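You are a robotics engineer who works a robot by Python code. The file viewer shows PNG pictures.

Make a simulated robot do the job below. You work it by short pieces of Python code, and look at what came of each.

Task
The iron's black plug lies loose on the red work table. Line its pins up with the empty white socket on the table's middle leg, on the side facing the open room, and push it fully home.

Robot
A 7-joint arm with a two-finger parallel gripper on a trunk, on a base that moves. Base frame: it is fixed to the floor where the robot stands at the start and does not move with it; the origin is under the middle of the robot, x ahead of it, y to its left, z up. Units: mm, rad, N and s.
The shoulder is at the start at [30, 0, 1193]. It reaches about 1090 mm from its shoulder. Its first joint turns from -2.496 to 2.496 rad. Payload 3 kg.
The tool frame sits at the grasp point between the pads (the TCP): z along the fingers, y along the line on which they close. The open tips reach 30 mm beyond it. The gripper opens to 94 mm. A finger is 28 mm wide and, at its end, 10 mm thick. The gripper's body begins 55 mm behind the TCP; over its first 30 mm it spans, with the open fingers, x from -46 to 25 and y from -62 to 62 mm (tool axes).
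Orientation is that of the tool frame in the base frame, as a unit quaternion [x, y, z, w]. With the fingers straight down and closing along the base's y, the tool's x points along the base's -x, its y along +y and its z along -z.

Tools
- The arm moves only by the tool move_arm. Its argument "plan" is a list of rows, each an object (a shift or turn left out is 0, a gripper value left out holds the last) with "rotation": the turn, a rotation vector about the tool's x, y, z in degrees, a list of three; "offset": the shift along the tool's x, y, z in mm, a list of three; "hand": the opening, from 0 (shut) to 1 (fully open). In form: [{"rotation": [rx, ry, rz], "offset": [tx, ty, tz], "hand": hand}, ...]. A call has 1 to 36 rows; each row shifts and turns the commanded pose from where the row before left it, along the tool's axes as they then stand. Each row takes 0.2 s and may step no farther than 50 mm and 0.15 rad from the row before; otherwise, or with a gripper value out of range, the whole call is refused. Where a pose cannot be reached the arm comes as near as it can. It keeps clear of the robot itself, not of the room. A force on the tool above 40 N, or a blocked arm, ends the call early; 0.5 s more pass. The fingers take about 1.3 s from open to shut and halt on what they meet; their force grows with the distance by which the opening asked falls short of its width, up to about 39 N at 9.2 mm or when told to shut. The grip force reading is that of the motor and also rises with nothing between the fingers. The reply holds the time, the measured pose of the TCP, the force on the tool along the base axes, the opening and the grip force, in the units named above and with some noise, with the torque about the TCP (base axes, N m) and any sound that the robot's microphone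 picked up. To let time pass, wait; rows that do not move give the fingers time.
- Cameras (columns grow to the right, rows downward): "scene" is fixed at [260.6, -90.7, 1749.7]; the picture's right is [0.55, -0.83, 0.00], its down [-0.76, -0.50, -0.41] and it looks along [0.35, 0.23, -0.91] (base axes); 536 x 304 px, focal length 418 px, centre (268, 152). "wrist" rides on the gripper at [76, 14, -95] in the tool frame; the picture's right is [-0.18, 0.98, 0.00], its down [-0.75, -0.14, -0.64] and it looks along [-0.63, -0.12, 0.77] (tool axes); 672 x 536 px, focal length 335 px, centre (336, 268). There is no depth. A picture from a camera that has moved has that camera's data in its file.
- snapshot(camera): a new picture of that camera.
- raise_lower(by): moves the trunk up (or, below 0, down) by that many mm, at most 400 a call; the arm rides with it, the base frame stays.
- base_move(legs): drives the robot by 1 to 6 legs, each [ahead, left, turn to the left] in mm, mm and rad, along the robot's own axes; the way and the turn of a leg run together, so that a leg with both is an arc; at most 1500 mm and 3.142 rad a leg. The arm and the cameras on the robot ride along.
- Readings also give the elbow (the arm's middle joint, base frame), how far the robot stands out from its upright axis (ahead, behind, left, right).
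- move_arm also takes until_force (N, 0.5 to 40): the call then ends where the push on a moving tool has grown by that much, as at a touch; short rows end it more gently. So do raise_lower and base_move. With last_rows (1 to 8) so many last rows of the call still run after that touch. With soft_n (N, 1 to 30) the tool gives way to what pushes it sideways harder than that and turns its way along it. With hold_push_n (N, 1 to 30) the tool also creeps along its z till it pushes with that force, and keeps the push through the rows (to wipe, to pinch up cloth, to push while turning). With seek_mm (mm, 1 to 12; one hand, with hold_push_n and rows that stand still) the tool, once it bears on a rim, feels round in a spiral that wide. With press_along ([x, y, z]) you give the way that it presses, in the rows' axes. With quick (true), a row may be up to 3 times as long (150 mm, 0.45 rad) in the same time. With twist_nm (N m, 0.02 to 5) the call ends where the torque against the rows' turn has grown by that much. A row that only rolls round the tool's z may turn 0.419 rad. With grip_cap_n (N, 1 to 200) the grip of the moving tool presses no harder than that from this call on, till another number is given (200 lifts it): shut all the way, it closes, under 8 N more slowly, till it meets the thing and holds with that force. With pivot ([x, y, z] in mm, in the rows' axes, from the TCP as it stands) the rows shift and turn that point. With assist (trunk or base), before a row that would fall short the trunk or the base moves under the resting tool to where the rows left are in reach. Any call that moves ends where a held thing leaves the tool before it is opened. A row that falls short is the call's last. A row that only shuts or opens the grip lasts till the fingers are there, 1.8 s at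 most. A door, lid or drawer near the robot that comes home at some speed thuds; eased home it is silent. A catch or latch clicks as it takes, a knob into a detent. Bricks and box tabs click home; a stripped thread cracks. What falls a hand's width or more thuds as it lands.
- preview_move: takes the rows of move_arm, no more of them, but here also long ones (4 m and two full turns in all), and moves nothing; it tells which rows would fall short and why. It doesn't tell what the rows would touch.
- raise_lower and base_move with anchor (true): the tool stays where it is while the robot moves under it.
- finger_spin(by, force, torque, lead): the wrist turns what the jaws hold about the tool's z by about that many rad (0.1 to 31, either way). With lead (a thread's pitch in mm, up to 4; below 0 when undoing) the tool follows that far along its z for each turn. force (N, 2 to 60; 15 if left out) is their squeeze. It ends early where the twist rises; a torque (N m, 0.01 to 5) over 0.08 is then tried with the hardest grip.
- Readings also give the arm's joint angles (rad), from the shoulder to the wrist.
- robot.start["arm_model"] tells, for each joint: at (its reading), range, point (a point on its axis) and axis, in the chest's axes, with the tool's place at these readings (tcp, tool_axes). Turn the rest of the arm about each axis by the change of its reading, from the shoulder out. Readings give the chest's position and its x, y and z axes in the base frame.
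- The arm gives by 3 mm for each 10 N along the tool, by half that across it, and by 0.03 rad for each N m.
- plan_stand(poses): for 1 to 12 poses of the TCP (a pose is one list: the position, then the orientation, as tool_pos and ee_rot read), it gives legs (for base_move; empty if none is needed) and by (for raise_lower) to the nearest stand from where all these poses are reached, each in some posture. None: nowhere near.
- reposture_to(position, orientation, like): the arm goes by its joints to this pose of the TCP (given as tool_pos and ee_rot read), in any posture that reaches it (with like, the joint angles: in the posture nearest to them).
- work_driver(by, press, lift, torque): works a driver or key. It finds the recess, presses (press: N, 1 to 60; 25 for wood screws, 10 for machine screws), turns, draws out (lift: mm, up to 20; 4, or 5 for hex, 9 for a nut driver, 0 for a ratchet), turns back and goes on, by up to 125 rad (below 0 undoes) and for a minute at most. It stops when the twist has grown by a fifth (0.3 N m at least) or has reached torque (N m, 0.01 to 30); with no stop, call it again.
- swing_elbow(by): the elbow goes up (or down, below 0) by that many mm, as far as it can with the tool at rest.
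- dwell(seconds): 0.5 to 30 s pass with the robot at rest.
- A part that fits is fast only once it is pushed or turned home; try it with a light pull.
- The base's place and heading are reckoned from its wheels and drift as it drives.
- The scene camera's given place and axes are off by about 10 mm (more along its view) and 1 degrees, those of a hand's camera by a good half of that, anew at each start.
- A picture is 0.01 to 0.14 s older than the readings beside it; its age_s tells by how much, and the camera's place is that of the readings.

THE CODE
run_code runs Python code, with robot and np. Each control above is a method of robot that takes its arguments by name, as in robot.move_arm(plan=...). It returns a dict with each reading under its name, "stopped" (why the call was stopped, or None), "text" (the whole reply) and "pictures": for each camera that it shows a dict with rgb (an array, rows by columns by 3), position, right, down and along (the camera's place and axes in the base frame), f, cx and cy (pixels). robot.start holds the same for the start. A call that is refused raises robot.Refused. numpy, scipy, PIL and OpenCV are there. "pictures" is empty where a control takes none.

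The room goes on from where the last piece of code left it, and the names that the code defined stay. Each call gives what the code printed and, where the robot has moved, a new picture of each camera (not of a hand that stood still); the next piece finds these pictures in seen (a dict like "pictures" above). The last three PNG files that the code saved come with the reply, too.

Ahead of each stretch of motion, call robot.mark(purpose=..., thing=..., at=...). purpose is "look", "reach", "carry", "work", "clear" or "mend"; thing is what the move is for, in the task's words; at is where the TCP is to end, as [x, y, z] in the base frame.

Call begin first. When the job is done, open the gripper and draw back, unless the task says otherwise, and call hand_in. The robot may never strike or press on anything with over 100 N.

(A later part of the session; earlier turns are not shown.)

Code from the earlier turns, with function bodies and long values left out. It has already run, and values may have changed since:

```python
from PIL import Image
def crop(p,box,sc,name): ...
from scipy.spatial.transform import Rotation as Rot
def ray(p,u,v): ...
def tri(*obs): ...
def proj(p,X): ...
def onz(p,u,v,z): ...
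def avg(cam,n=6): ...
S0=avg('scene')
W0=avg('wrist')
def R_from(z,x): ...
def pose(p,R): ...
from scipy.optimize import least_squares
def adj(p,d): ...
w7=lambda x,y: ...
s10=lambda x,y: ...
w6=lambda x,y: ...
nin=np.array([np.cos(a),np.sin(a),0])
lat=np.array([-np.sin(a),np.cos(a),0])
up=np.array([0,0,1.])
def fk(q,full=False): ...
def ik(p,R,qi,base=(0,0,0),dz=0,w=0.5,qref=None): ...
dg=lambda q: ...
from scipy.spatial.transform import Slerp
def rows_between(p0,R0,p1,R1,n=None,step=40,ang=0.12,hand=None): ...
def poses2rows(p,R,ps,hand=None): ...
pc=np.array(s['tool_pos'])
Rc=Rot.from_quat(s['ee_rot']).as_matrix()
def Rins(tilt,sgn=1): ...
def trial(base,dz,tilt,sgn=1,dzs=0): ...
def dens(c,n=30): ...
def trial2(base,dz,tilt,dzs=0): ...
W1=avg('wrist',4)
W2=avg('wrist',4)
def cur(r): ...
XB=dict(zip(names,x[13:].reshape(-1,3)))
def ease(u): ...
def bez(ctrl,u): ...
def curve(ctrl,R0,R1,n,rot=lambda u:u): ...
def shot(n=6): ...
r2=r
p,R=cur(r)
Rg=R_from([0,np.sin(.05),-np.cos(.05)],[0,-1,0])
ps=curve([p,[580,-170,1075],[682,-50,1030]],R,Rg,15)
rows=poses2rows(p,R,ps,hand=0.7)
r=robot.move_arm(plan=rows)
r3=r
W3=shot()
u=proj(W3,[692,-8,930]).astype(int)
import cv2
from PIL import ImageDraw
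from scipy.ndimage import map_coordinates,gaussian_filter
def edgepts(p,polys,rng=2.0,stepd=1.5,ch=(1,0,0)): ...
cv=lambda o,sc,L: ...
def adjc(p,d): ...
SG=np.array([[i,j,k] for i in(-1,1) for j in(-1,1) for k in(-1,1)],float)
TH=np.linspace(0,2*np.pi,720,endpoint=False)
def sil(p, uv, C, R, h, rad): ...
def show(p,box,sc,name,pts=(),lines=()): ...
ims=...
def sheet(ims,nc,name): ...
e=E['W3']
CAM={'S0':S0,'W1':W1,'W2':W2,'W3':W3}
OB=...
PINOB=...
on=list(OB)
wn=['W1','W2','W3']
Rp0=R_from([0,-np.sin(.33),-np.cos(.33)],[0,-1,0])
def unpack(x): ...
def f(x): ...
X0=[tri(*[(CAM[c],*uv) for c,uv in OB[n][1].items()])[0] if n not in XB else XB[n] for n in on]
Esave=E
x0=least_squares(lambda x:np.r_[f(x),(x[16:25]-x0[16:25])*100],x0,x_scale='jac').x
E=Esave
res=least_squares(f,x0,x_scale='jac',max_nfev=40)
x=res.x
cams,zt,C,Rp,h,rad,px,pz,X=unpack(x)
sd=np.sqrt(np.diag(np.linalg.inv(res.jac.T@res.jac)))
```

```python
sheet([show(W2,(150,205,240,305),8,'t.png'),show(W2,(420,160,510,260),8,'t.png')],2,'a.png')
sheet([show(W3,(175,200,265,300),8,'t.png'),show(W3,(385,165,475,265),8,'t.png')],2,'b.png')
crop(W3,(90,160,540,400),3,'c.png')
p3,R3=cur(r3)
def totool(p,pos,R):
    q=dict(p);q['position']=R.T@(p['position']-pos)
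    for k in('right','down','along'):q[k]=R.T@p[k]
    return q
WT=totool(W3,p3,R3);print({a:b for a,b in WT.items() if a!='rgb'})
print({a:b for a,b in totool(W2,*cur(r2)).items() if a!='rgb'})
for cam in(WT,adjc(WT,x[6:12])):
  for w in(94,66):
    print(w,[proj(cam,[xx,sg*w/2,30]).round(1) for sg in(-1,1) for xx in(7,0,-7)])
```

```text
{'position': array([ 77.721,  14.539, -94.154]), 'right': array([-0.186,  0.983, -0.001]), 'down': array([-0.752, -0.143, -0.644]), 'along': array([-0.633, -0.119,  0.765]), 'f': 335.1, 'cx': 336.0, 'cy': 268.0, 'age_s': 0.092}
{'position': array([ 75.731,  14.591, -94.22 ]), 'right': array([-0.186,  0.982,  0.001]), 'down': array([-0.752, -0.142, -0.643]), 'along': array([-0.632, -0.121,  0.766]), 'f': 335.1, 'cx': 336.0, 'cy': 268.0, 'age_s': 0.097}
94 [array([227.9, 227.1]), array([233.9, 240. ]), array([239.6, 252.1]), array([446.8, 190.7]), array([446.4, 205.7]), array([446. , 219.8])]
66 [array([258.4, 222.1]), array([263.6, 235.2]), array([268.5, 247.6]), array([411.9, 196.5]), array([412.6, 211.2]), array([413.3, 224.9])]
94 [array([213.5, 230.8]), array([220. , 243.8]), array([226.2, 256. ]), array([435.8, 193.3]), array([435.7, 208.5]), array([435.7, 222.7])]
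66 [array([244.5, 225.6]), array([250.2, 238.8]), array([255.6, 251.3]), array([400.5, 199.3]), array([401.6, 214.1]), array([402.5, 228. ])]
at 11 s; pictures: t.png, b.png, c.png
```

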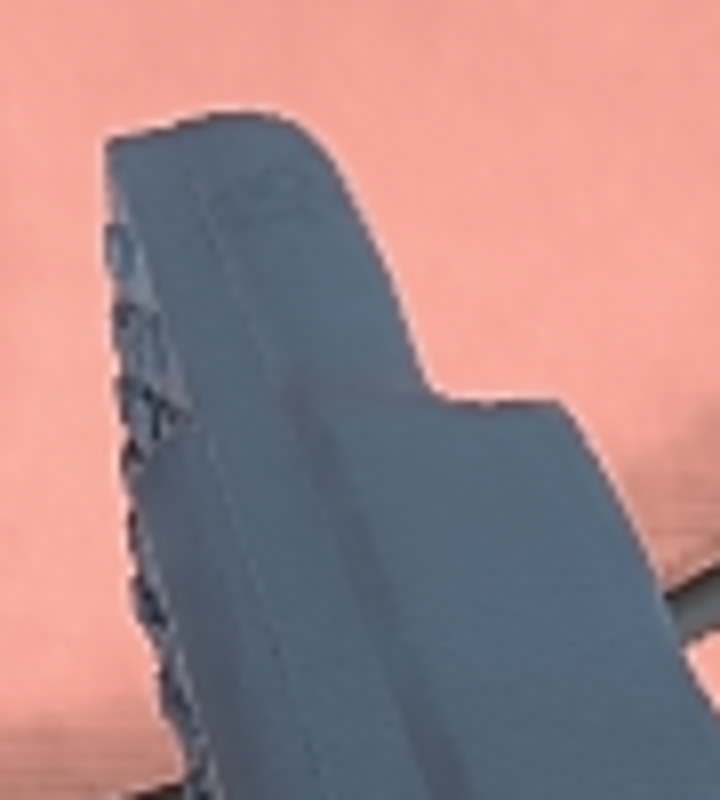

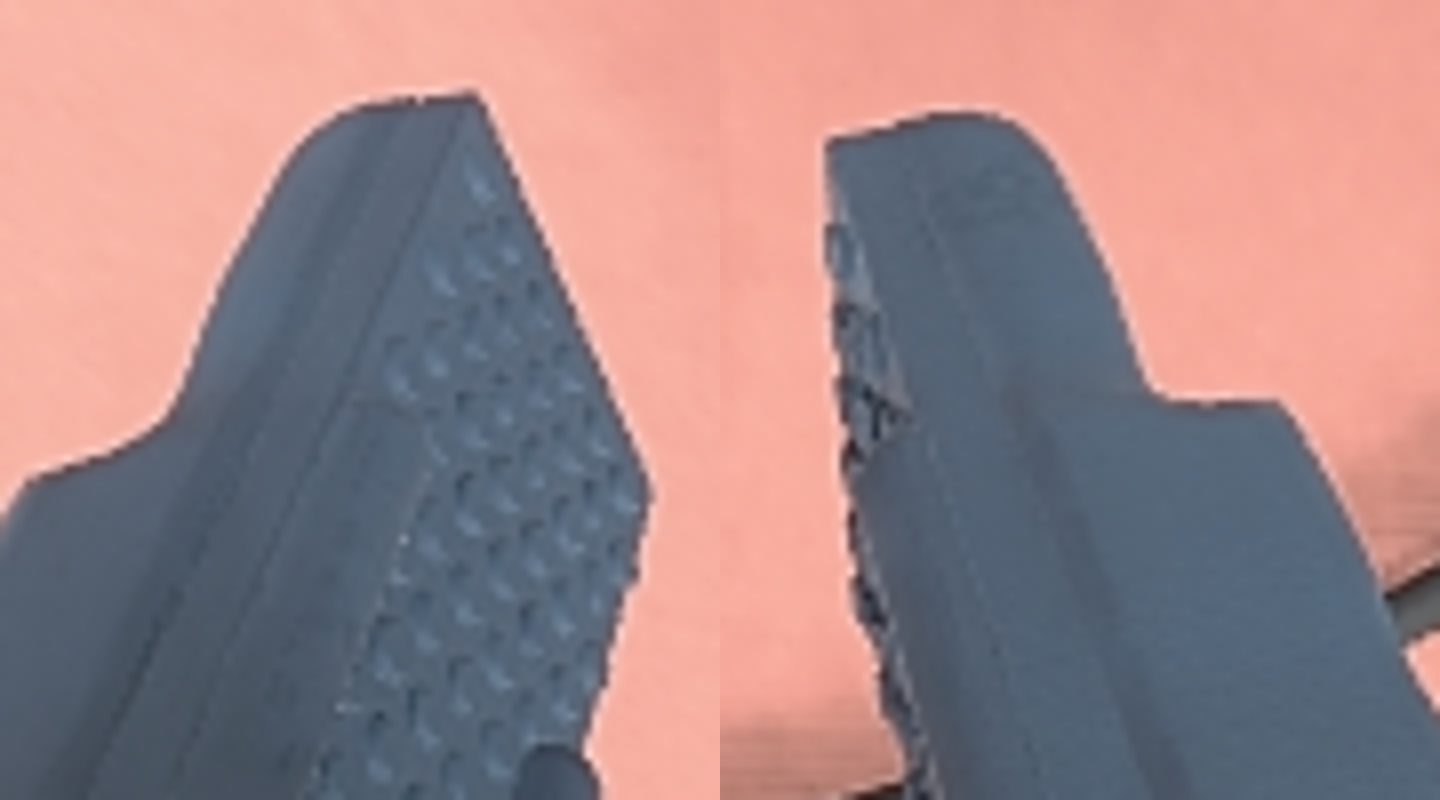

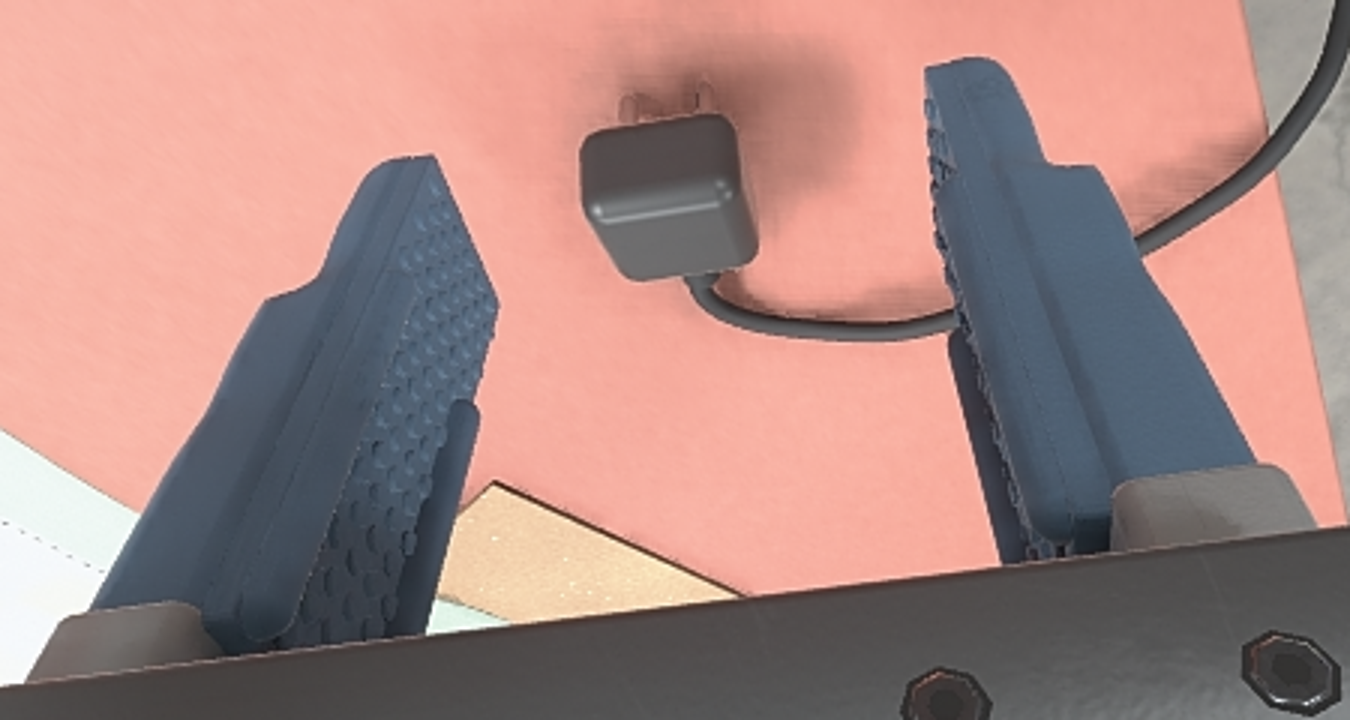

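View /workdir/runs/start0/a.png

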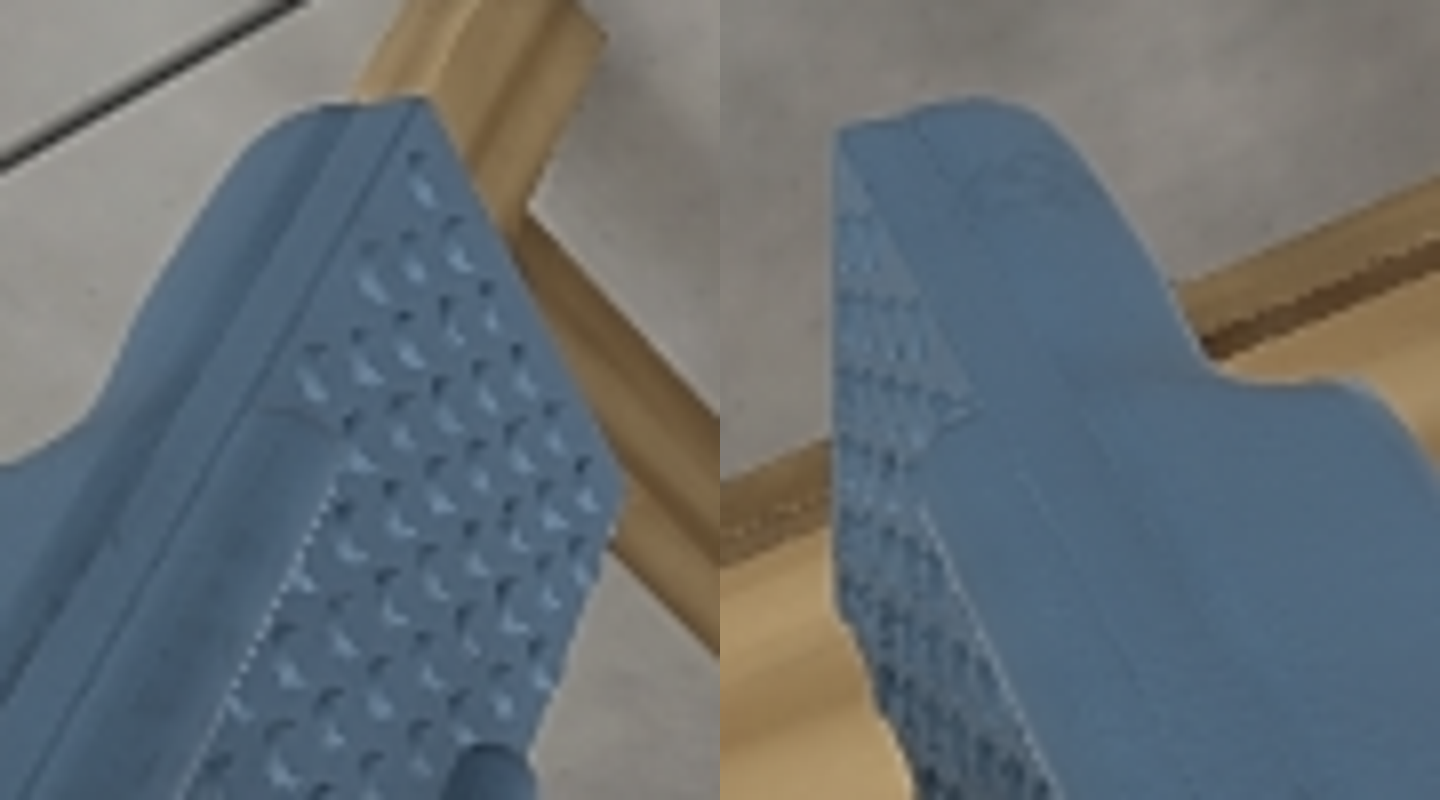

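```python
for i in range(4):
    q=robot.snapshot(camera='wrist');print({k:v for k,v in q.items() if k!='pictures'},{a:b for a,b in q['pictures']['wrist'].items() if a!='rgb'})
print(r3['pictures'].keys())
if 'wrist' in r3['pictures']:print({a:b for a,b in r3['pictures']['wrist'].items() if a!='rgb'})
print({a:b for a,b in totool(W0,pc,Rc).items() if a!='rgb'})
```

```text
{'stopped': None, 'text': 'taken', 'taken': ''} {'position': array([ 667.9, -131.6, 1120.8]), 'right': array([-0.983,  0.185,  0.006]), 'down': array([0.141, 0.722, 0.677]), 'along': array([ 0.121,  0.666, -0.736]), 'f': 335.1, 'cx': 336.0, 'cy': 268.0, 'age_s': 0.092}
{'stopped': None, 'text': 'taken', 'taken': ''} {'position': array([ 667.9, -131.6, 1120.8]), 'right': array([-0.983,  0.185,  0.006]), 'down': array([0.141, 0.722, 0.677]), 'along': array([ 0.121,  0.666, -0.736]), 'f': 335.1, 'cx': 336.0, 'cy': 268.0, 'age_s': 0.092}
{'stopped': None, 'text': 'taken', 'taken': ''} {'position': array([ 667.9, -131.6, 1120.8]), 'right': array([-0.983,  0.185,  0.006]), 'down': array([0.141, 0.722, 0.677]), 'along': array([ 0.121,  0.666, -0.736]), 'f': 335.1, 'cx': 336.0, 'cy': 268.0, 'age_s': 0.092}
{'stopped': None, 'text': 'taken', 'taken': ''} {'position': array([ 667.9, -131.6, 1120.8]), 'right': array([-0.983,  0.185,  0.006]), 'down': array([0.141, 0.722, 0.677]), 'along': array([ 0.121,  0.666, -0.736]), 'f': 335.1, 'cx': 336.0, 'cy': 268.0, 'age_s': 0.092}
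dict_keys([])
{'position': array([ 75.36 ,  13.637, -93.223]), 'right': array([-0.187,  0.982,  0.001]), 'down': array([-0.753, -0.143, -0.642]), 'along': array([-0.631, -0.121,  0.766]), 'f': 335.1, 'cx': 336.0, 'cy': 268.0, 'age_s': 0.087}
at 11 s; pictures: none, as the robot has not moved
```

```python
WT['position']=np.array([76.1,14.2,-94.6]);WT['right']=np.array([-0.186,0.9825,0.]);WT['down']=np.array([-0.7523,-0.1425,-0.643]);WT['along']=np.array([-0.632,-0.120,0.7657])
FO=[(66,-1,1,(234.8,211.5)),(66,-1,-1,(256.5,261.2)),(66,1,1,(398.3,182.9)),
    (94,-1,1,(150+425/8,205+95/8)),(94,-1,-1,(150+628/8,205+488/8)),(94,1,1,(420+114/8,160+130/8)),(94,1,-1,(420+114/8,160+595/8))]
def fing(d,fx):
    c=adjc(WT,d);r=[[(fx[0]-14)/1.0,fx[1]/0.7,(fx[2]-30)/0.7]]
    for w,sy,sx,uv in FO:r.append((proj(c,[sx*fx[0],sy*(w/2+fx[1]),fx[2]])-uv)/0.5)
    return np.concatenate(r)
g=lambda y:np.r_[f(y[:-3]),fing(y[6:12],y[-3:])]
res=least_squares(g,np.r_[x,14,0,30],x_scale='jac',max_nfev=40);y=res.x;x=y[:-3]
cams,zt,C,Rp,h,rad,px,pz,X=unpack(x)
sd=np.sqrt(np.diag(np.linalg.inv(res.jac.T@res.jac)))
print(res.cost,len(res.fun),'scene',x[:3],np.degrees(x[3:6]),'wrist',x[6:9],np.degrees(x[9:12]),sd[6:9],np.degrees(sd[9:12]))
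print('zt',zt,sd[12],'C',C,sd[13:16],'\n',Rp,np.degrees(sd[16:19]),'h',h,sd[19:22],rad,px,pz,sd[22:25])
print(y[-3:],res.fun[-17:].round(1));print(x[25:43].reshape(-1,6))
for n,P in zip(on,X):print(n,P)
HE=x[6:12].copy();WTc=adjc(WT,HE);print(WTc['position'])
```

```text
24.24089403084318 470 scene [  6.722  -5.07  -27.307] [-1.164  0.694  0.048] wrist [ 5.669 -3.087  2.517] [-0.114  0.306  0.229] [0.416 0.654 1.213] [0.192 0.148 0.092]
zt 898.8255331771956 1.9506514948909965 C [699.438   1.266 927.308] [0.892 1.138 1.758] 
 [[-0.011 -1.    -0.006]
 [-0.908  0.012 -0.419]
 [ 0.419  0.001 -0.908]] [0.37  0.489 0.512] h [19.669 17.603 11.665] [0.243 0.158 0.13 ] 5.8283883660415805 0.4767573402784742 29.222839502355132 [0.385 0.567 0.384]
[13.544  0.405 29.997] [-0.5  0.6 -0.   0.1 -0.3  0.9  0.7 -0.9 -0.1 -0.3  0.  -0.4 -0.   0.5
  0.4  0.4 -0.8]
[[-0.39  -0.43   0.284  0.    -0.001  0.   ]
 [ 0.082  0.51  -0.193 -0.001  0.001  0.001]
 [ 0.164  0.213  0.265  0.     0.001 -0.   ]]
pl1 [494.913 152.798   2.021]
pl2 [471.291 228.081   2.026]
pl3 [548.943 170.054   1.95 ]
card [791.321 122.411 898.878]
dot [ 692.401 -380.963  898.846]
mat2 [761.596 -91.859 907.902]
h1 [506.772 209.592 615.107]
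h2 [511.935 189.543 618.122]
tr [523.776 161.384 654.776]
tl [497.865 237.364 659.326]
br [524.168 162.788 573.486]
bl [498.071 239.147 575.204]
[ 75.776  19.908 -90.687]
at 11 s; pictures: none, as the robot has not moved
```

```python
sock=np.array([510.5,200,616.])
def grasp(t,tipz=None):
    t=np.radians(t);zt_=Rp@[-np.sin(t),0,np.cos(t)];xt=Rp@[np.cos(t),0,np.sin(t)]
    tz=9.0-14*np.sin(t);tip=C+Rp@[-(tz+1)*np.tan(t),0,tz]
    return tip-30*zt_,R_from(zt_,xt)
for tilt in(15,20):
  pg,Rg=grasp(tilt);Ri=Rins(tilt);print(pg)
  for dz in(-60,-90,-120,-145):
    sh=-up*dz
    way=[(pg-Rg[:,2]*30,Rg),(pg,Rg),(pg+[-20,0,60],Rg),
    (sock-nin*110-lat*60+up*360,Rot.from_rotvec([0,0,-0.9]).as_matrix()@Rins(80)),
    (sock-nin*125+up*20+sh,Ri),(sock-nin*70+up*9+sh,Ri),(sock-nin*15+up*9+sh,Ri)]
    print(tilt,dz,robot.preview_move(plan=poses2rows(p3,R3,way))['text'])
```

```text
[699.508   5.653 951.276]
15 -60 every row is in reach
15 -90 every row is in reach
15 -120 every row is in reach
15 -145 every row is in reach
[699.485   3.716 952.585]
20 -60 every row is in reach
20 -90 every row is in reach
20 -120 would fall short: row 7 (row 7: joint 7 at its end (1 is at the shoulder); short by 12.0 mm and 0.0 rad; another posture of the arm reaches the last pose; with assist the robot looks for a place from which the rows are in reach)
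20 -145 every row is in reach
at 11 s; pictures: scene, wrist
```

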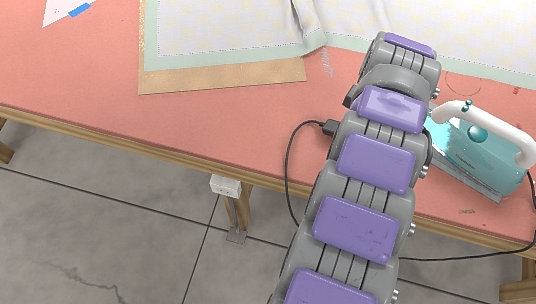

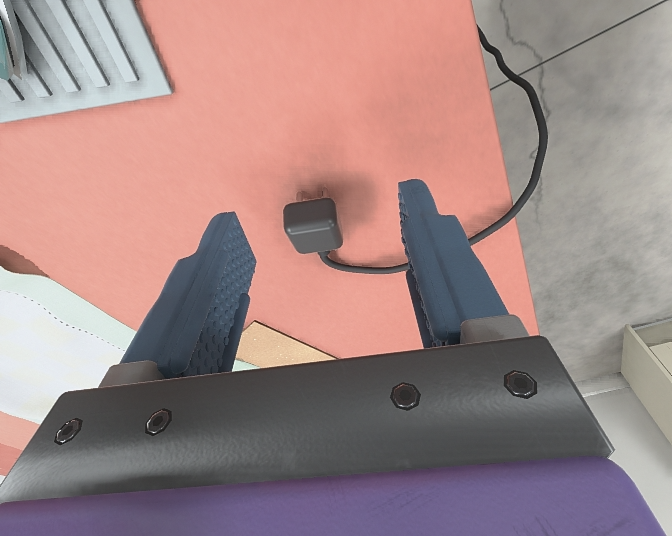

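```python
MT=np.stack([WT['right'],WT['down'],WT['along']],1);U,_,V=np.linalg.svd(MT);MT=U@V
def tool_from_cam(p):
    M=np.stack([p['right'],p['down'],p['along']],1);U,_,V=np.linalg.svd(M@MT.T);R=U@V
    return p['position']-R@WT['position'],R
def best(r,W):
    a,Ra=cur(r);b,Rb=tool_from_cam(W)
    return (a+b)/2,Rot.from_matrix([Ra,Rb]).mean().as_matrix()
p,R=best(r3,W3);print(p)
pg,Rg=grasp(17)
ps=curve([p,pg-Rg[:,2]*60+[0,-8,0],pg-Rg[:,2]*45,pg],R,Rg,8,rot=lambda u:u*1.4)
r=robot.move_arm(plan=poses2rows(p,R,ps,hand=0.58));print(r['text']);r4=r
W4=shot();c4=adjc(W4,HE)
def outline(c,C,Rp):
    V=C+(SG*(h-rad))@Rp.T;pts=[]
    for v in V:
        d=v-c['position'];d/=np.linalg.norm(d);e1=np.cross(d,c['down']);e1/=np.linalg.norm(e1);e2=np.cross(d,e1)
        pts.append(proj(c,v+rad*(np.outer(np.cos(TH[::15]),e1)+np.outer(np.sin(TH[::15]),e2))))
    H=cv2.convexHull(np.concatenate(pts).astype(np.float32))[:,0];return np.r_[H,H[:1]]
def pluglines(c,C,Rp):return [(outline(c,C,Rp),'yellow')]+[(proj(c,[C+Rp@[px,yy,h[2]],C+Rp@[px,yy,pz+2]]),'cyan') for yy in(-9.5,9.5)]
show(W4,(240,130,420,300),6,'a.png',lines=pluglines(c4,C,Rp));print(pg)
```

```text
[ 682.473  -50.465 1030.061]
t: 12.7
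tool_pos: [698.3, 6.4, 952.5]
ee_rot: [-0.699, 0.712, -0.045, -0.049]
wrist_force: [-1.3, 0.3, -0.8]
moment: [0.0, 0.02, 0.03]
width: 55.1
grip_force: 0.0
joint angles: [-0.195, 0.504, -0.087, 0.028, -0.11, 0.52, -1.176]
elbow: [489.5, -37.8, 1255.4]
joints allow a turn about the tool's z of: [4.363, -1.745]
trunk travel left (down, up): [-154.0, 236.0]
robot x, y, heading: [-15.3, -185.2, 0.003]
stands out: [781.0, 275.0, 278.0, 262.0]
chest position: [-11.0, -186.9, 1145.9]
chest axes: [[1.0, 0.0025, -0.0034], [-0.0025, 1.0, -0.002], [0.0034, 0.002, 1.0]]
[699.499   4.904 951.821]
at 13 s; pictures: scene, wrist, a.png
```

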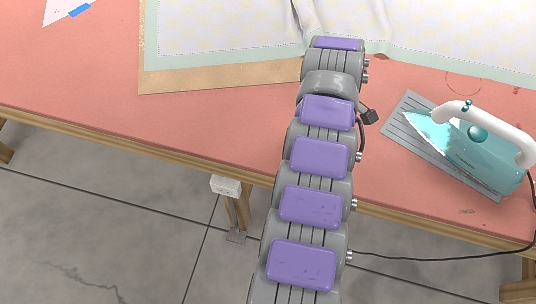

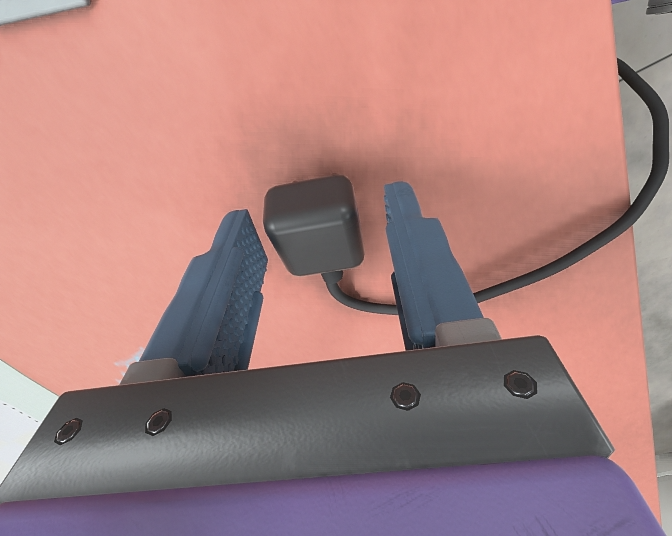

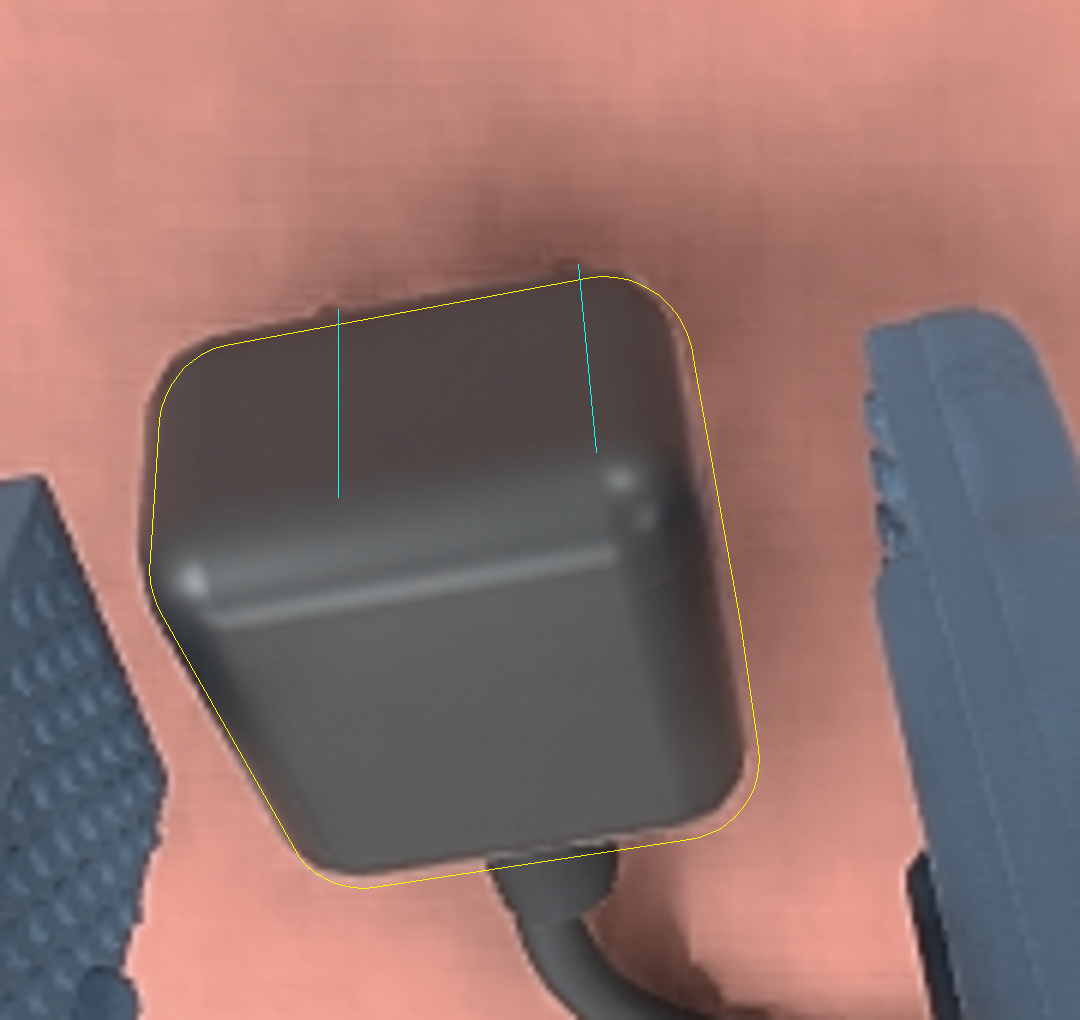

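```python
E['W4']=edgepts(W4,[cv((240,130),6,[(470,861),(370,876),(330,870),(297,845),(155,610),(140,560),(147,410),(165,365),(205,337),(305,317)]),cv((240,130),6,[(360,307),(540,273)]),cv((240,130),6,[(600,267),(640,280),(668,315),(682,400),(715,560),(745,750),(738,790),(700,822),(635,835)])],stepd=2)
CAM['W4']=W4
FO+=[(55.1,-1,1,(240+42/6,130+476/6)),(55.1,-1,-1,(240+168/6,130+778/6)),(55.1,1,1,(240+865/6,130+328/6))]
n0=25+6*len(wn);wn=wn+['W4'];y0=np.r_[y[:n0],np.zeros(6),y[n0:]]
res=least_squares(g,y0,x_scale='jac',max_nfev=40);y=res.x;x=y[:-3]
cams,zt,C,Rp,h,rad,px,pz,X=unpack(x)
sd=np.sqrt(np.diag(np.linalg.inv(res.jac.T@res.jac)))
print(res.cost,len(res.fun),'wrist',x[6:9],np.degrees(x[9:12]),sd[6:9],np.degrees(sd[9:12]))
print('zt',zt,sd[12],'C',C,sd[13:16],'\n',Rp,np.degrees(sd[16:19]),'h',h,sd[19:22],rad,px,pz,sd[22:25])
print(y[-3:]);print(x[25:49].reshape(-1,6))
HE=x[6:12].copy();WTc=adjc(WT,HE)
def Mof(c):return np.stack([c['right'],c['down'],c['along']],1)
c=cams['W4'];T=Mof(WTc)@Mof(c).T
Ct=WTc['position']+T@(C-c['position']);Rt=T@Rp
print('in tool',Ct,np.degrees(Rot.from_matrix(Rt).as_rotvec()))
print('tip corners in plug',Rt.T@([14,0,30]-Ct),Rt.T@([-14,0,30]-Ct))
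show(W4,(240,130,420,300),6,'a.png',lines=pluglines(c,C,Rp));
```

```text
43.0838465171479 637 wrist [ 5.957 -2.956  1.864] [-0.105  0.205  0.248] [0.351 0.603 1.05 ] [0.162 0.126 0.085]
zt 898.3120523178513 1.5103435932537617 C [700.007   1.013 926.915] [0.598 0.776 1.341] 
 [[-0.011 -1.    -0.004]
 [-0.907  0.012 -0.421]
 [ 0.421 -0.001 -0.907]] [0.261 0.378 0.241] h [19.637 17.559 11.66 ] [0.153 0.085 0.085] 5.689619911828602 0.3448027210404231 29.329910856486233 [0.174 0.534 0.366]
[13.608  0.639 30.003]
[[-0.445 -0.386  0.272 -0.    -0.002 -0.   ]
 [-0.004  0.415 -0.097 -0.001  0.     0.001]
 [-0.156 -0.019  0.663  0.001  0.    -0.   ]
 [ 0.322  0.321 -0.455 -0.001  0.001  0.   ]]
in tool [ 0.99  -1.564 26.151] [ 0.535 17.304 -0.132]
tip corners in plug [11.275  1.646  7.529] [-15.458   1.544  -0.799]
at 13 s; pictures: a.png
```

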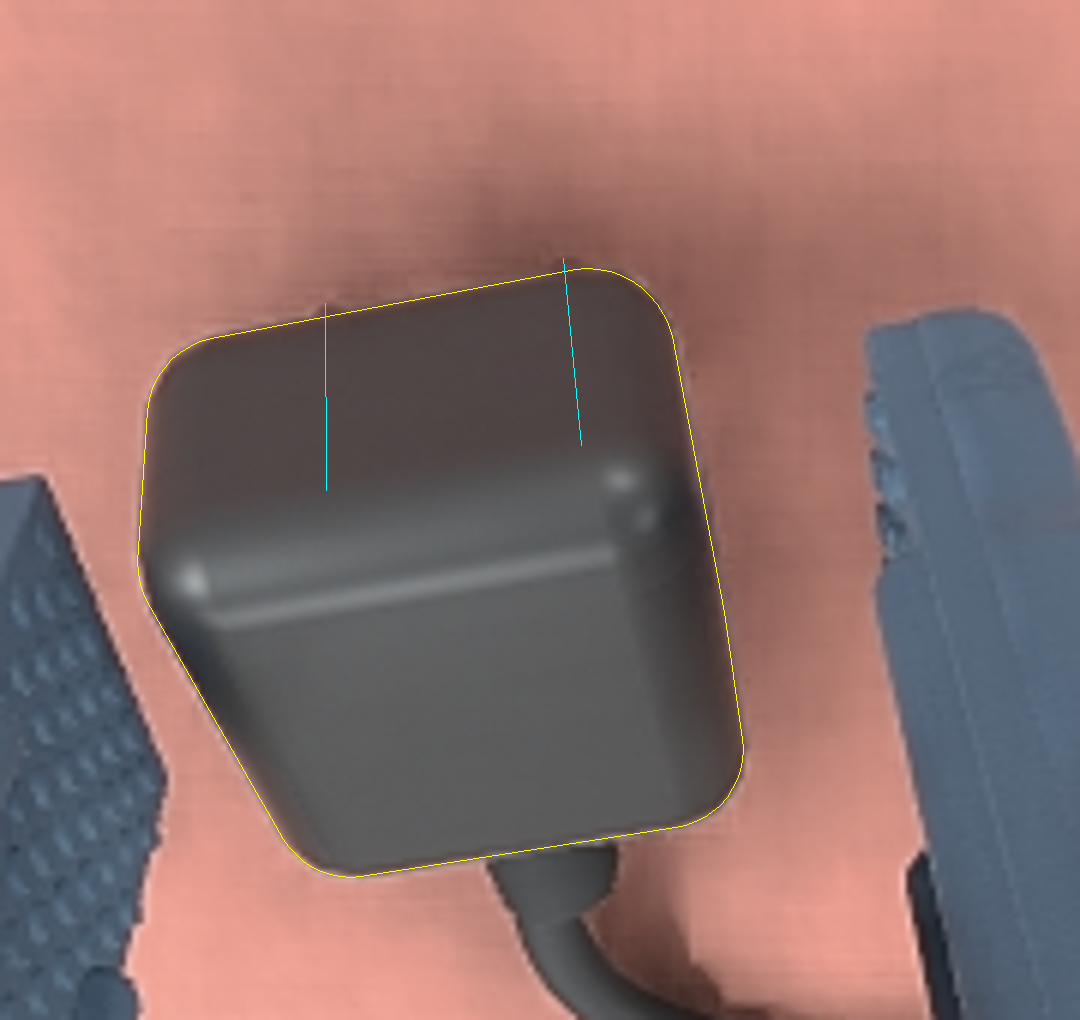

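```python
r=robot.move_arm(plan=[{'offset':[0,-1.4,1.2],'hand':0.45},{'hand':0.0}]);print(r['text']);r5=r
W5=shot()
show(W5,(240,130,420,300),6,'a.png',lines=pluglines(WTc,Ct+[0,1.56,-1.2],Rt));
```

```text
t: 13.6
tool_pos: [700.3, 5.5, 952.6]
ee_rot: [-0.701, 0.71, -0.046, -0.049]
wrist_force: [1.2, -0.2, 2.7]
moment: [0.01, -0.08, 0.02]
width: 35.0
grip_force: 39.4
joint angles: [-0.195, 0.51, -0.087, 0.021, -0.115, 0.527, -1.183]
elbow: [489.9, -36.5, 1250.4]
joints allow a turn about the tool's z of: [4.363, -1.745]
trunk travel left (down, up): [-154.0, 236.0]
robot x, y, heading: [-15.3, -185.2, 0.003]
stands out: [783.0, 275.0, 278.0, 262.0]
chest position: [-11.2, -187.0, 1146.0]
chest axes: [[1.0, 0.0025, -0.0032], [-0.0025, 1.0, -0.0019], [0.0032, 0.0019, 1.0]]
at 14 s; pictures: scene, wrist, a.png
```

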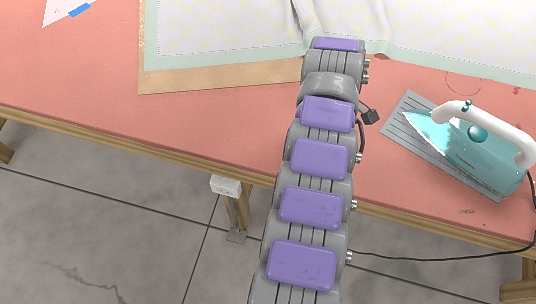

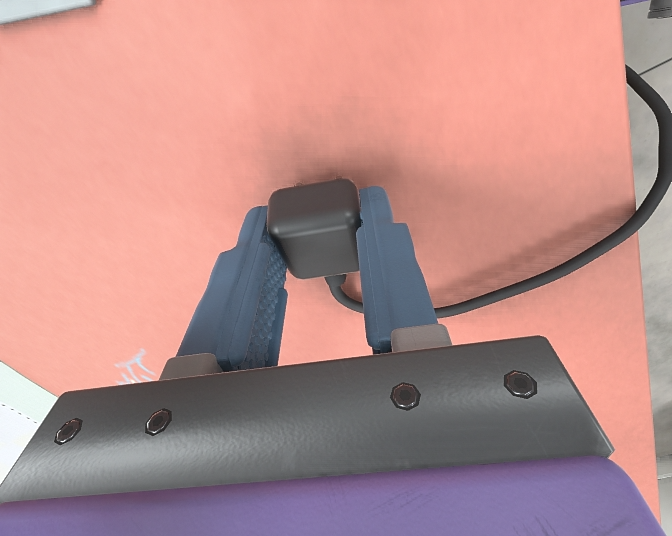

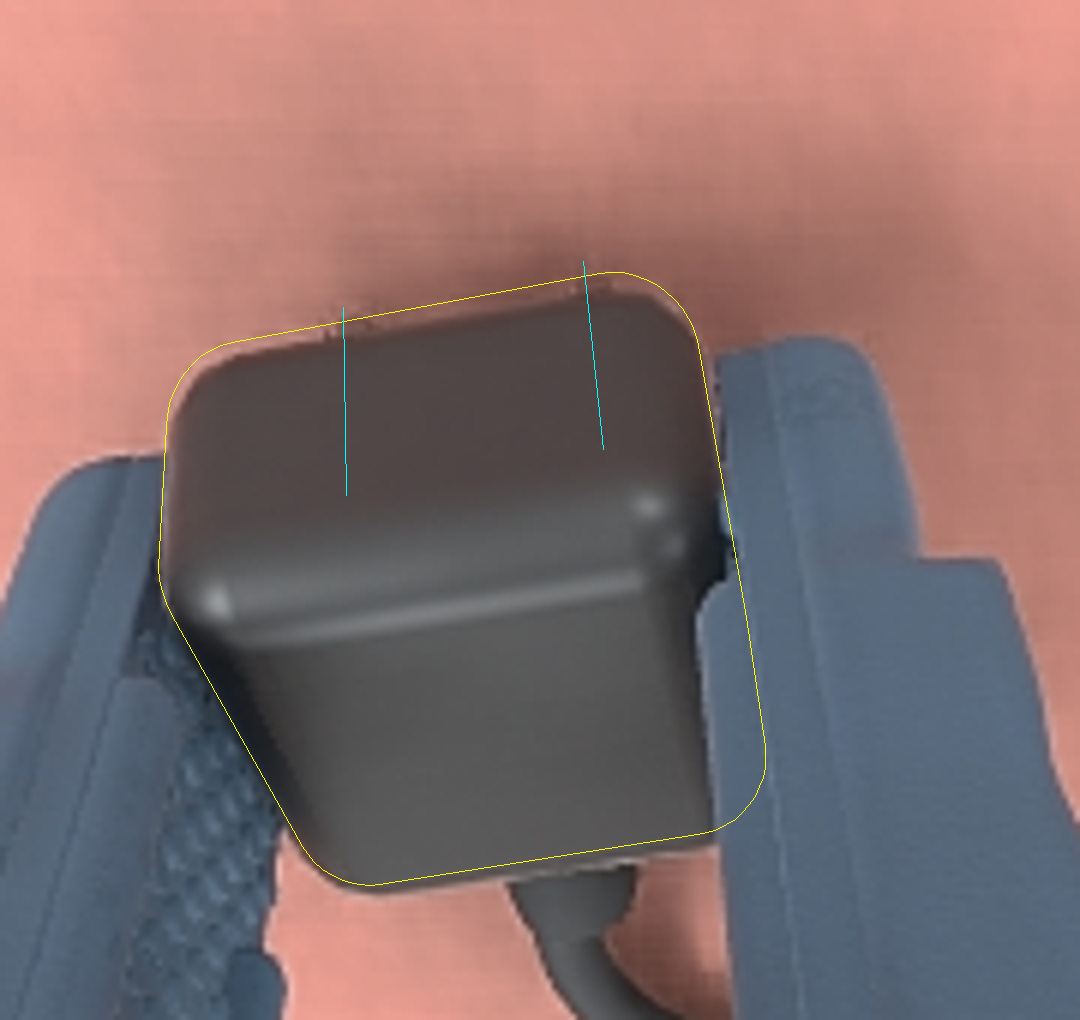

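```python
p,R=best(r5,W5)
pm=sock-nin*120-lat*45;pm[2]=930
Rm=Rot.from_rotvec([0,0,-0.35]).as_matrix()@Rins(68)
A=curve([p,p+[0,0,90],p+[-90,20,70],pm+[15,-15,110],pm],R,Rm,18,rot=lambda u:(u-0.1)/0.9)
for q,Rq in A:print(q,round(-(q-sock)@nin))
Ri=Rins(17);pa=sock-nin*120+up*20
for dz in(-70,-90,-110,-130):
    B=curve([pm,pm+[-12,20,-60]+lat*10,pa-up*dz-nin*25+up*40,pa-up*dz],Rm,Ri,12)
    Cc=[(sock-nin*d+up*(7-dz),Ri) for d in(90,60,30,15)]
    rows=poses2rows(p,R,A+B+Cc)
    print(dz,robot.preview_move(plan=rows)['text'])
print(max(np.linalg.norm(a['offset']) for a in rows),max(np.linalg.norm(a['rotation']) for a in rows))
```

```text
[700.009   5.018 961.671] -121
[698.135   5.473 973.008] -119
[693.764   6.602 984.849] -115
[685.89    8.776 996.016] -109
[ 673.698   12.368 1005.651] -98
[ 656.719   17.688 1013.221] -83
[ 634.947   24.914 1018.453] -65
[ 608.909   34.028 1021.24 ] -43
[ 579.664   44.782 1021.536] -18
[ 548.714   56.703 1019.291] 7
[ 517.851   69.133 1014.433] 33
[ 488.922   81.315 1006.915] 57
[463.581  92.5   996.799] 78
[443.04  102.065 984.379] 94
[427.874 109.615 970.285] 106
[417.937 115.043 955.545] 114
[412.41  118.528 941.563] 118
[410.001 120.471 930.   ] 120
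-70 every row is in reach
-90 every row is in reach
-110 every row is in reach
-130 every row is in reach
33.62538027789013 7.149241395456629
at 14 s; pictures: scene, wrist
```

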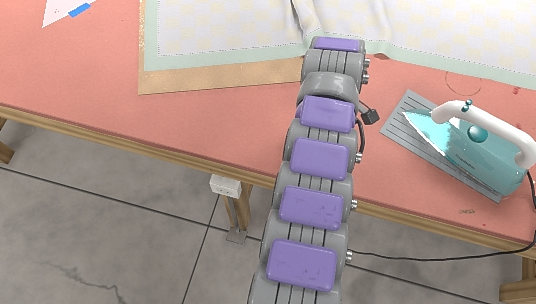

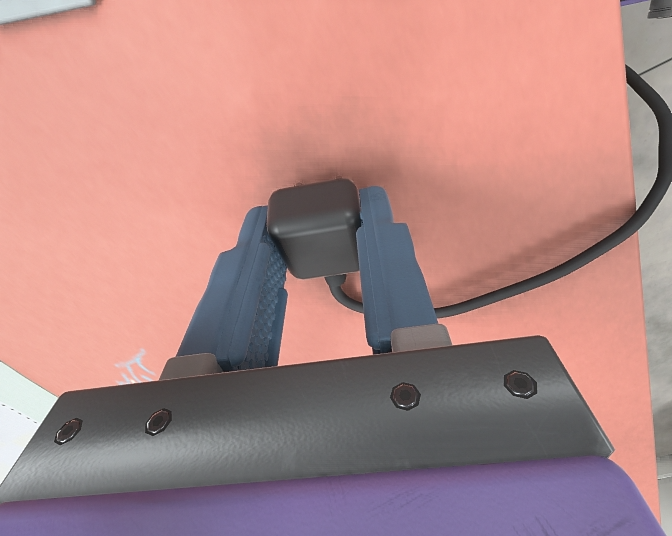

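```python
robot.mark(purpose='carry',thing="the iron's black plug, to the white socket",at=[float(v) for v in (sock-nin*65+up*7).round()])
r=robot.move_arm(plan=poses2rows(p,R,A));print(r['text']);r6=r
W6=shot()
show(W6,(240,130,420,300),6,'a.png',lines=pluglines(WTc,Ct+[0,1.56,-1.2],Rt));
```

```text
t: 18.0
tool_pos: [408.2, 121.7, 929.4]
ee_rot: [0.982, -0.02, 0.19, 0.003]
wrist_force: [0.4, -0.2, -1.1]
moment: [-0.01, 0.0, 0.0]
width: 35.0
grip_force: 39.1
joint angles: [-0.7, 0.26, -0.246, 0.52, -0.019, 0.014, -1.991]
elbow: [229.0, 114.7, 1358.4]
joints allow a turn about the tool's z of: [6.109, -2.269]
trunk travel left (down, up): [-154.0, 236.0]
robot x, y, heading: [-15.3, -185.2, 0.003]
stands out: [478.0, 276.0, 384.0, 262.0]
chest position: [-13.0, -184.7, 1146.3]
chest axes: [[1.0, 0.0025, -0.0017], [-0.0025, 1.0, -0.003], [0.0017, 0.003, 1.0]]
at 18 s; pictures: scene, wrist, a.png
```

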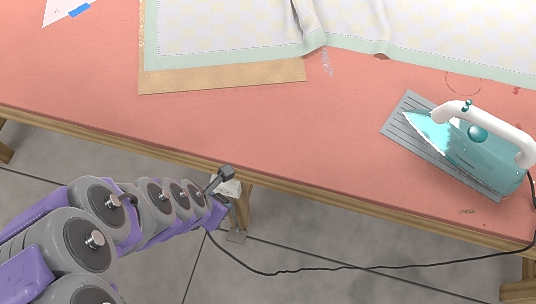

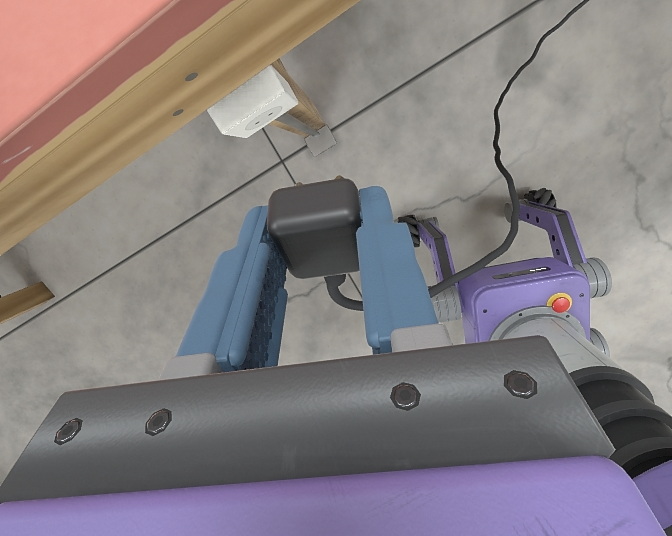

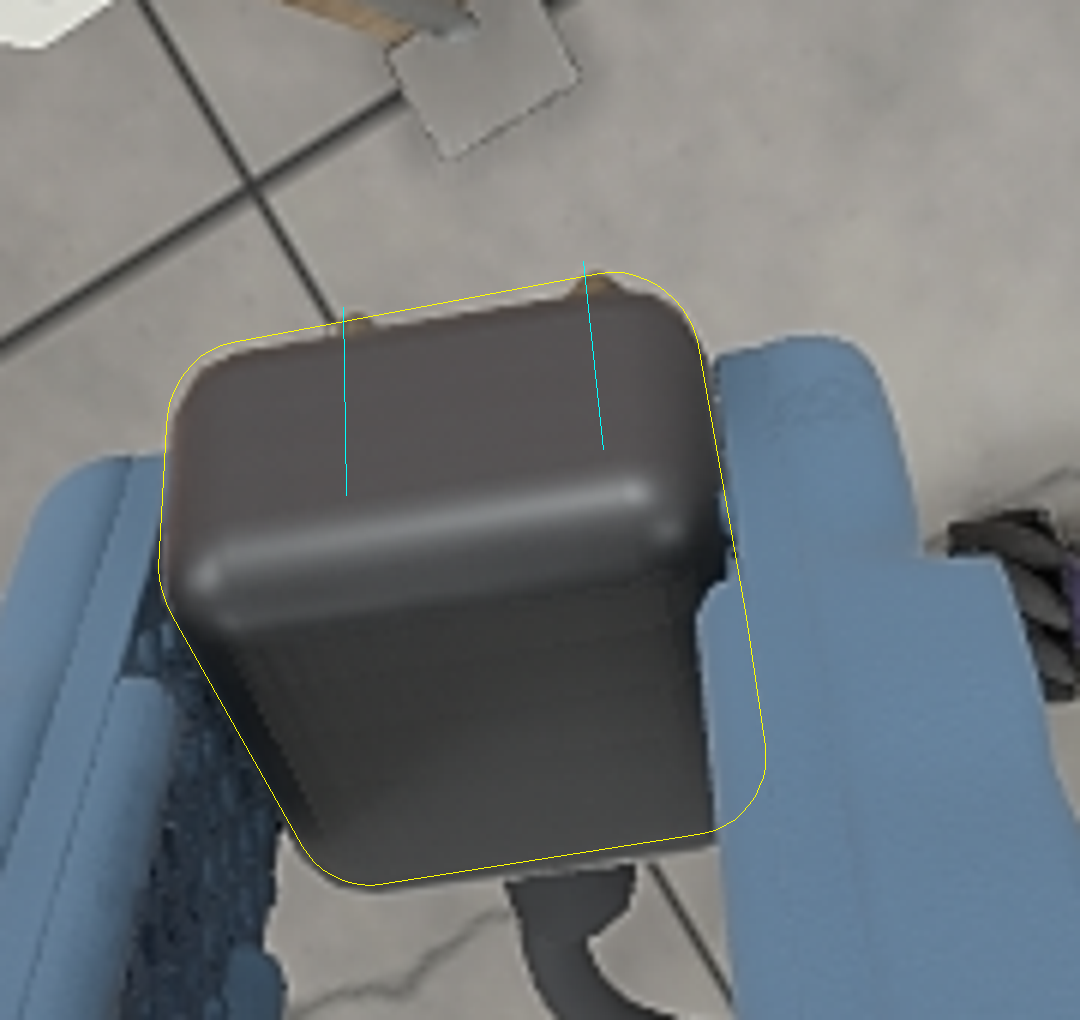

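```python
p,R=best(r6,W6);c6=adjc(W6,HE)
print('holes pred',[proj(c6,X[on.index(n)]) for n in('h1','h2')])
for uv in[(0,140),(143,0)]:print('edge out',-(onz(c6,*uv,zt)-sock)@nin)
for dz in(-70,-90,-110):
    pe=pa-up*dz
    B=curve([p,p+[-12,25,-60],pe-nin*20+up*40,pe],R,Ri,12)
    Cc=[(sock-nin*d+up*(7-dz),Ri) for d in(90,60,30,15)]
    print(dz,robot.preview_move(plan=poses2rows(p,R,B+Cc))['text'])
    print([(round(-(q+Rq@WTc['position']-sock)@nin),round((q+Rq@WTc['position'])[2]+dz)) for q,Rq in B])
show(W6,(195,50,355,170),8,'a.png');
```

```text
holes pred [array([258.131, 121.804]), array([272.315, 112.843])]
edge out 11.692183065082162
edge out 6.61456392530593
-70 every row is in reach
[(99, 965), (106, 953), (115, 935), (126, 913), (138, 886), (150, 857), (160, 827), (170, 800), (177, 776), (181, 757), (184, 744), (185, 735)]
-90 every row is in reach
[(99, 945), (106, 934), (115, 917), (126, 897), (138, 873), (150, 847), (160, 821), (170, 796), (177, 774), (181, 757), (184, 744), (185, 735)]
-110 every row is in reach
[(99, 925), (106, 914), (115, 899), (126, 881), (138, 860), (150, 837), (160, 814), (170, 792), (177, 772), (181, 756), (184, 743), (185, 735)]
at 18 s; pictures: scene, wrist, a.png
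```

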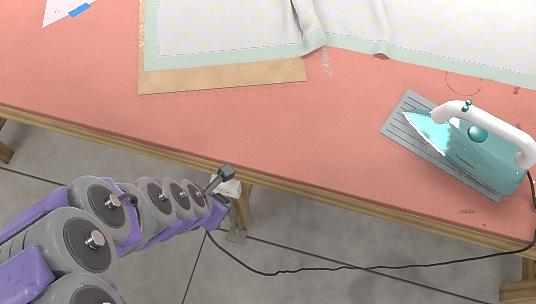

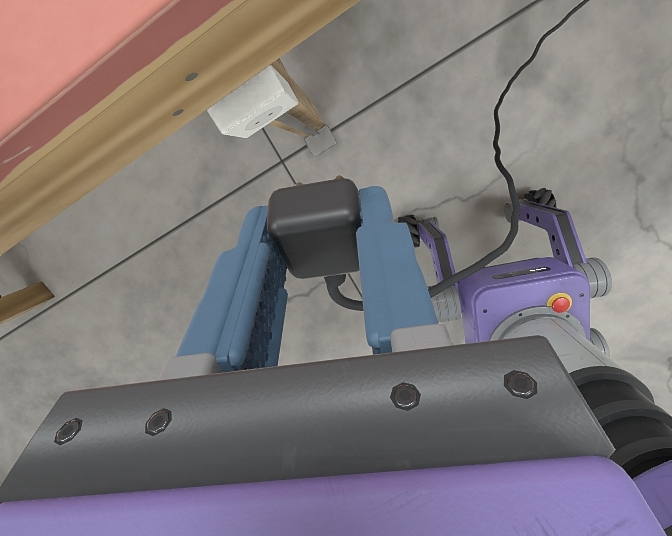

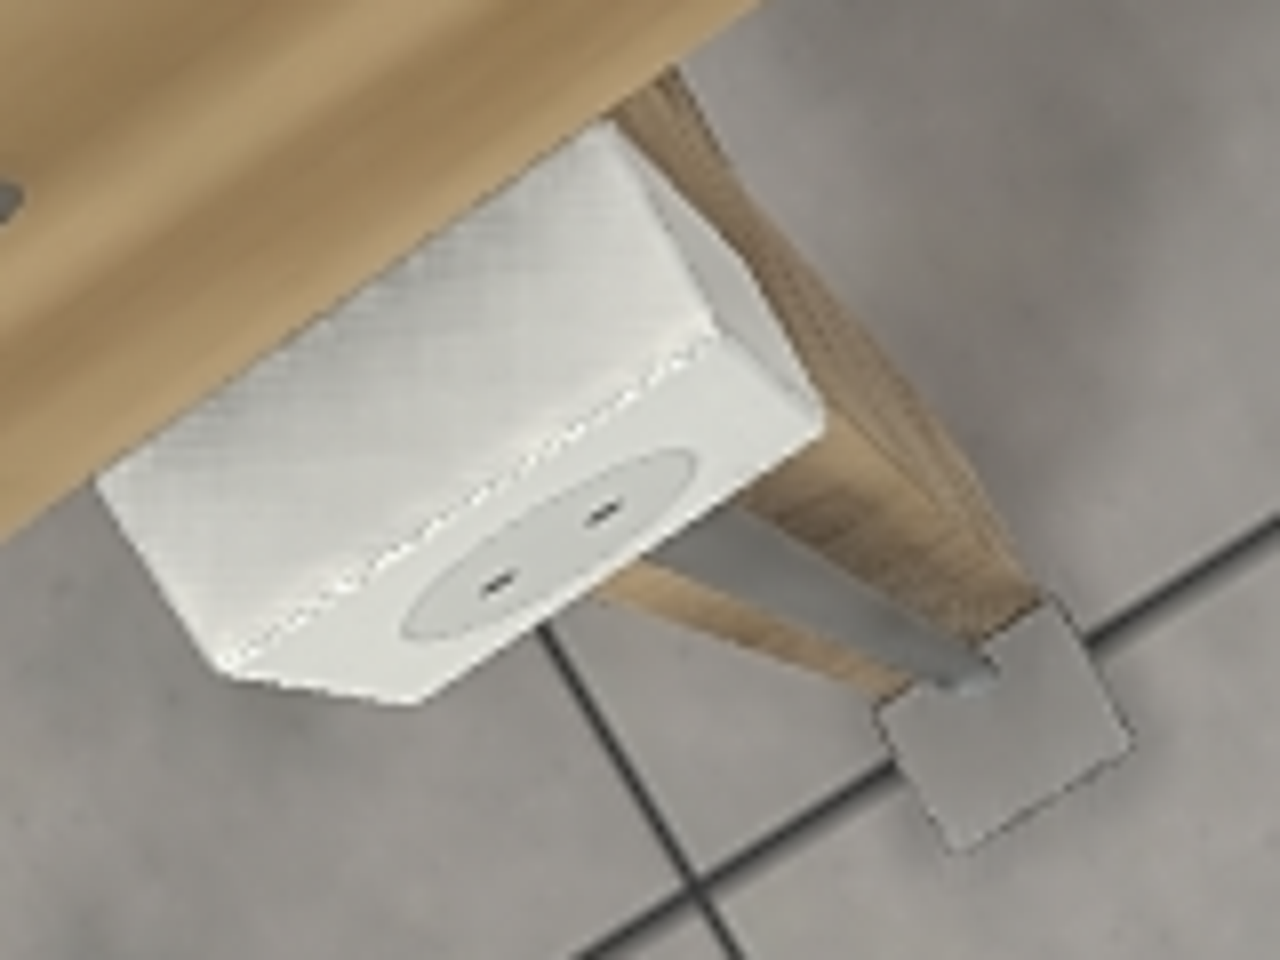

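```python
r=robot.raise_lower(by=-95);print(r['text']);r7=r
W7=shot(3)
p,R=best(r7,W7)
pa=sock-nin*115+up*12
B=curve([p,p+[-12,25,-60],pa-nin*20+up*35,pa],R,Ri,12)
Cc=[(sock-nin*d+up*7,Ri) for d in(90,60,30,15)]
tx=robot.preview_move(plan=poses2rows(p,R,B+Cc))['text'];print(tx)
if tx.startswith('every') and not r['stopped']:
    r=robot.move_arm(plan=poses2rows(p,R,B));print(r['text']);r8=r
    W8=shot()
    show(W8,(190,0,450,290),4,'a.png');
```

```text
t: 19.9
tool_pos: [408.0, 120.4, 834.9]
ee_rot: [0.982, -0.021, 0.19, 0.003]
wrist_force: [0.3, 0.0, -1.2]
moment: [0.05, 0.01, 0.02]
width: 35.0
grip_force: 39.3
joint angles: [-0.696, 0.26, -0.248, 0.52, 0.021, 0.014, -2.028]
elbow: [231.9, 115.1, 1262.8]
trunk travel left (down, up): [-59.0, 331.0]
robot x, y, heading: [-15.3, -185.2, 0.003]
stands out: [478.0, 276.0, 384.0, 262.0]
chest position: [-11.9, -186.0, 1051.4]
chest axes: [[1.0, 0.0025, -0.0018], [-0.0025, 1.0, -0.0031], [0.0018, 0.0031, 1.0]]
every row is in reach
t: 23.6
tool_pos: [401.7, 163.9, 627.2]
ee_rot: [0.794, 0.122, 0.588, -0.091]
wrist_force: [0.3, 0.4, -1.6]
moment: [0.01, 0.01, -0.05]
width: 35.0
grip_force: 38.6
joint angles: [-0.733, 0.606, -0.314, 0.428, 1.031, -0.525, -2.915]
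elbow: [183.9, 145.8, 920.1]
joints allow a turn about the tool's z of: [6.109, -0.175]
trunk travel left (down, up): [-59.0, 331.0]
robot x, y, heading: [-15.3, -185.2, 0.003]
stands out: [456.0, 276.0, 405.0, 262.0]
chest position: [-13.0, -184.8, 1051.5]
chest axes: [[1.0, 0.0024, -0.0016], [-0.0025, 1.0, -0.0034], [0.0016, 0.0035, 1.0]]
at 24 s; pictures: scene, wrist, a.png
```

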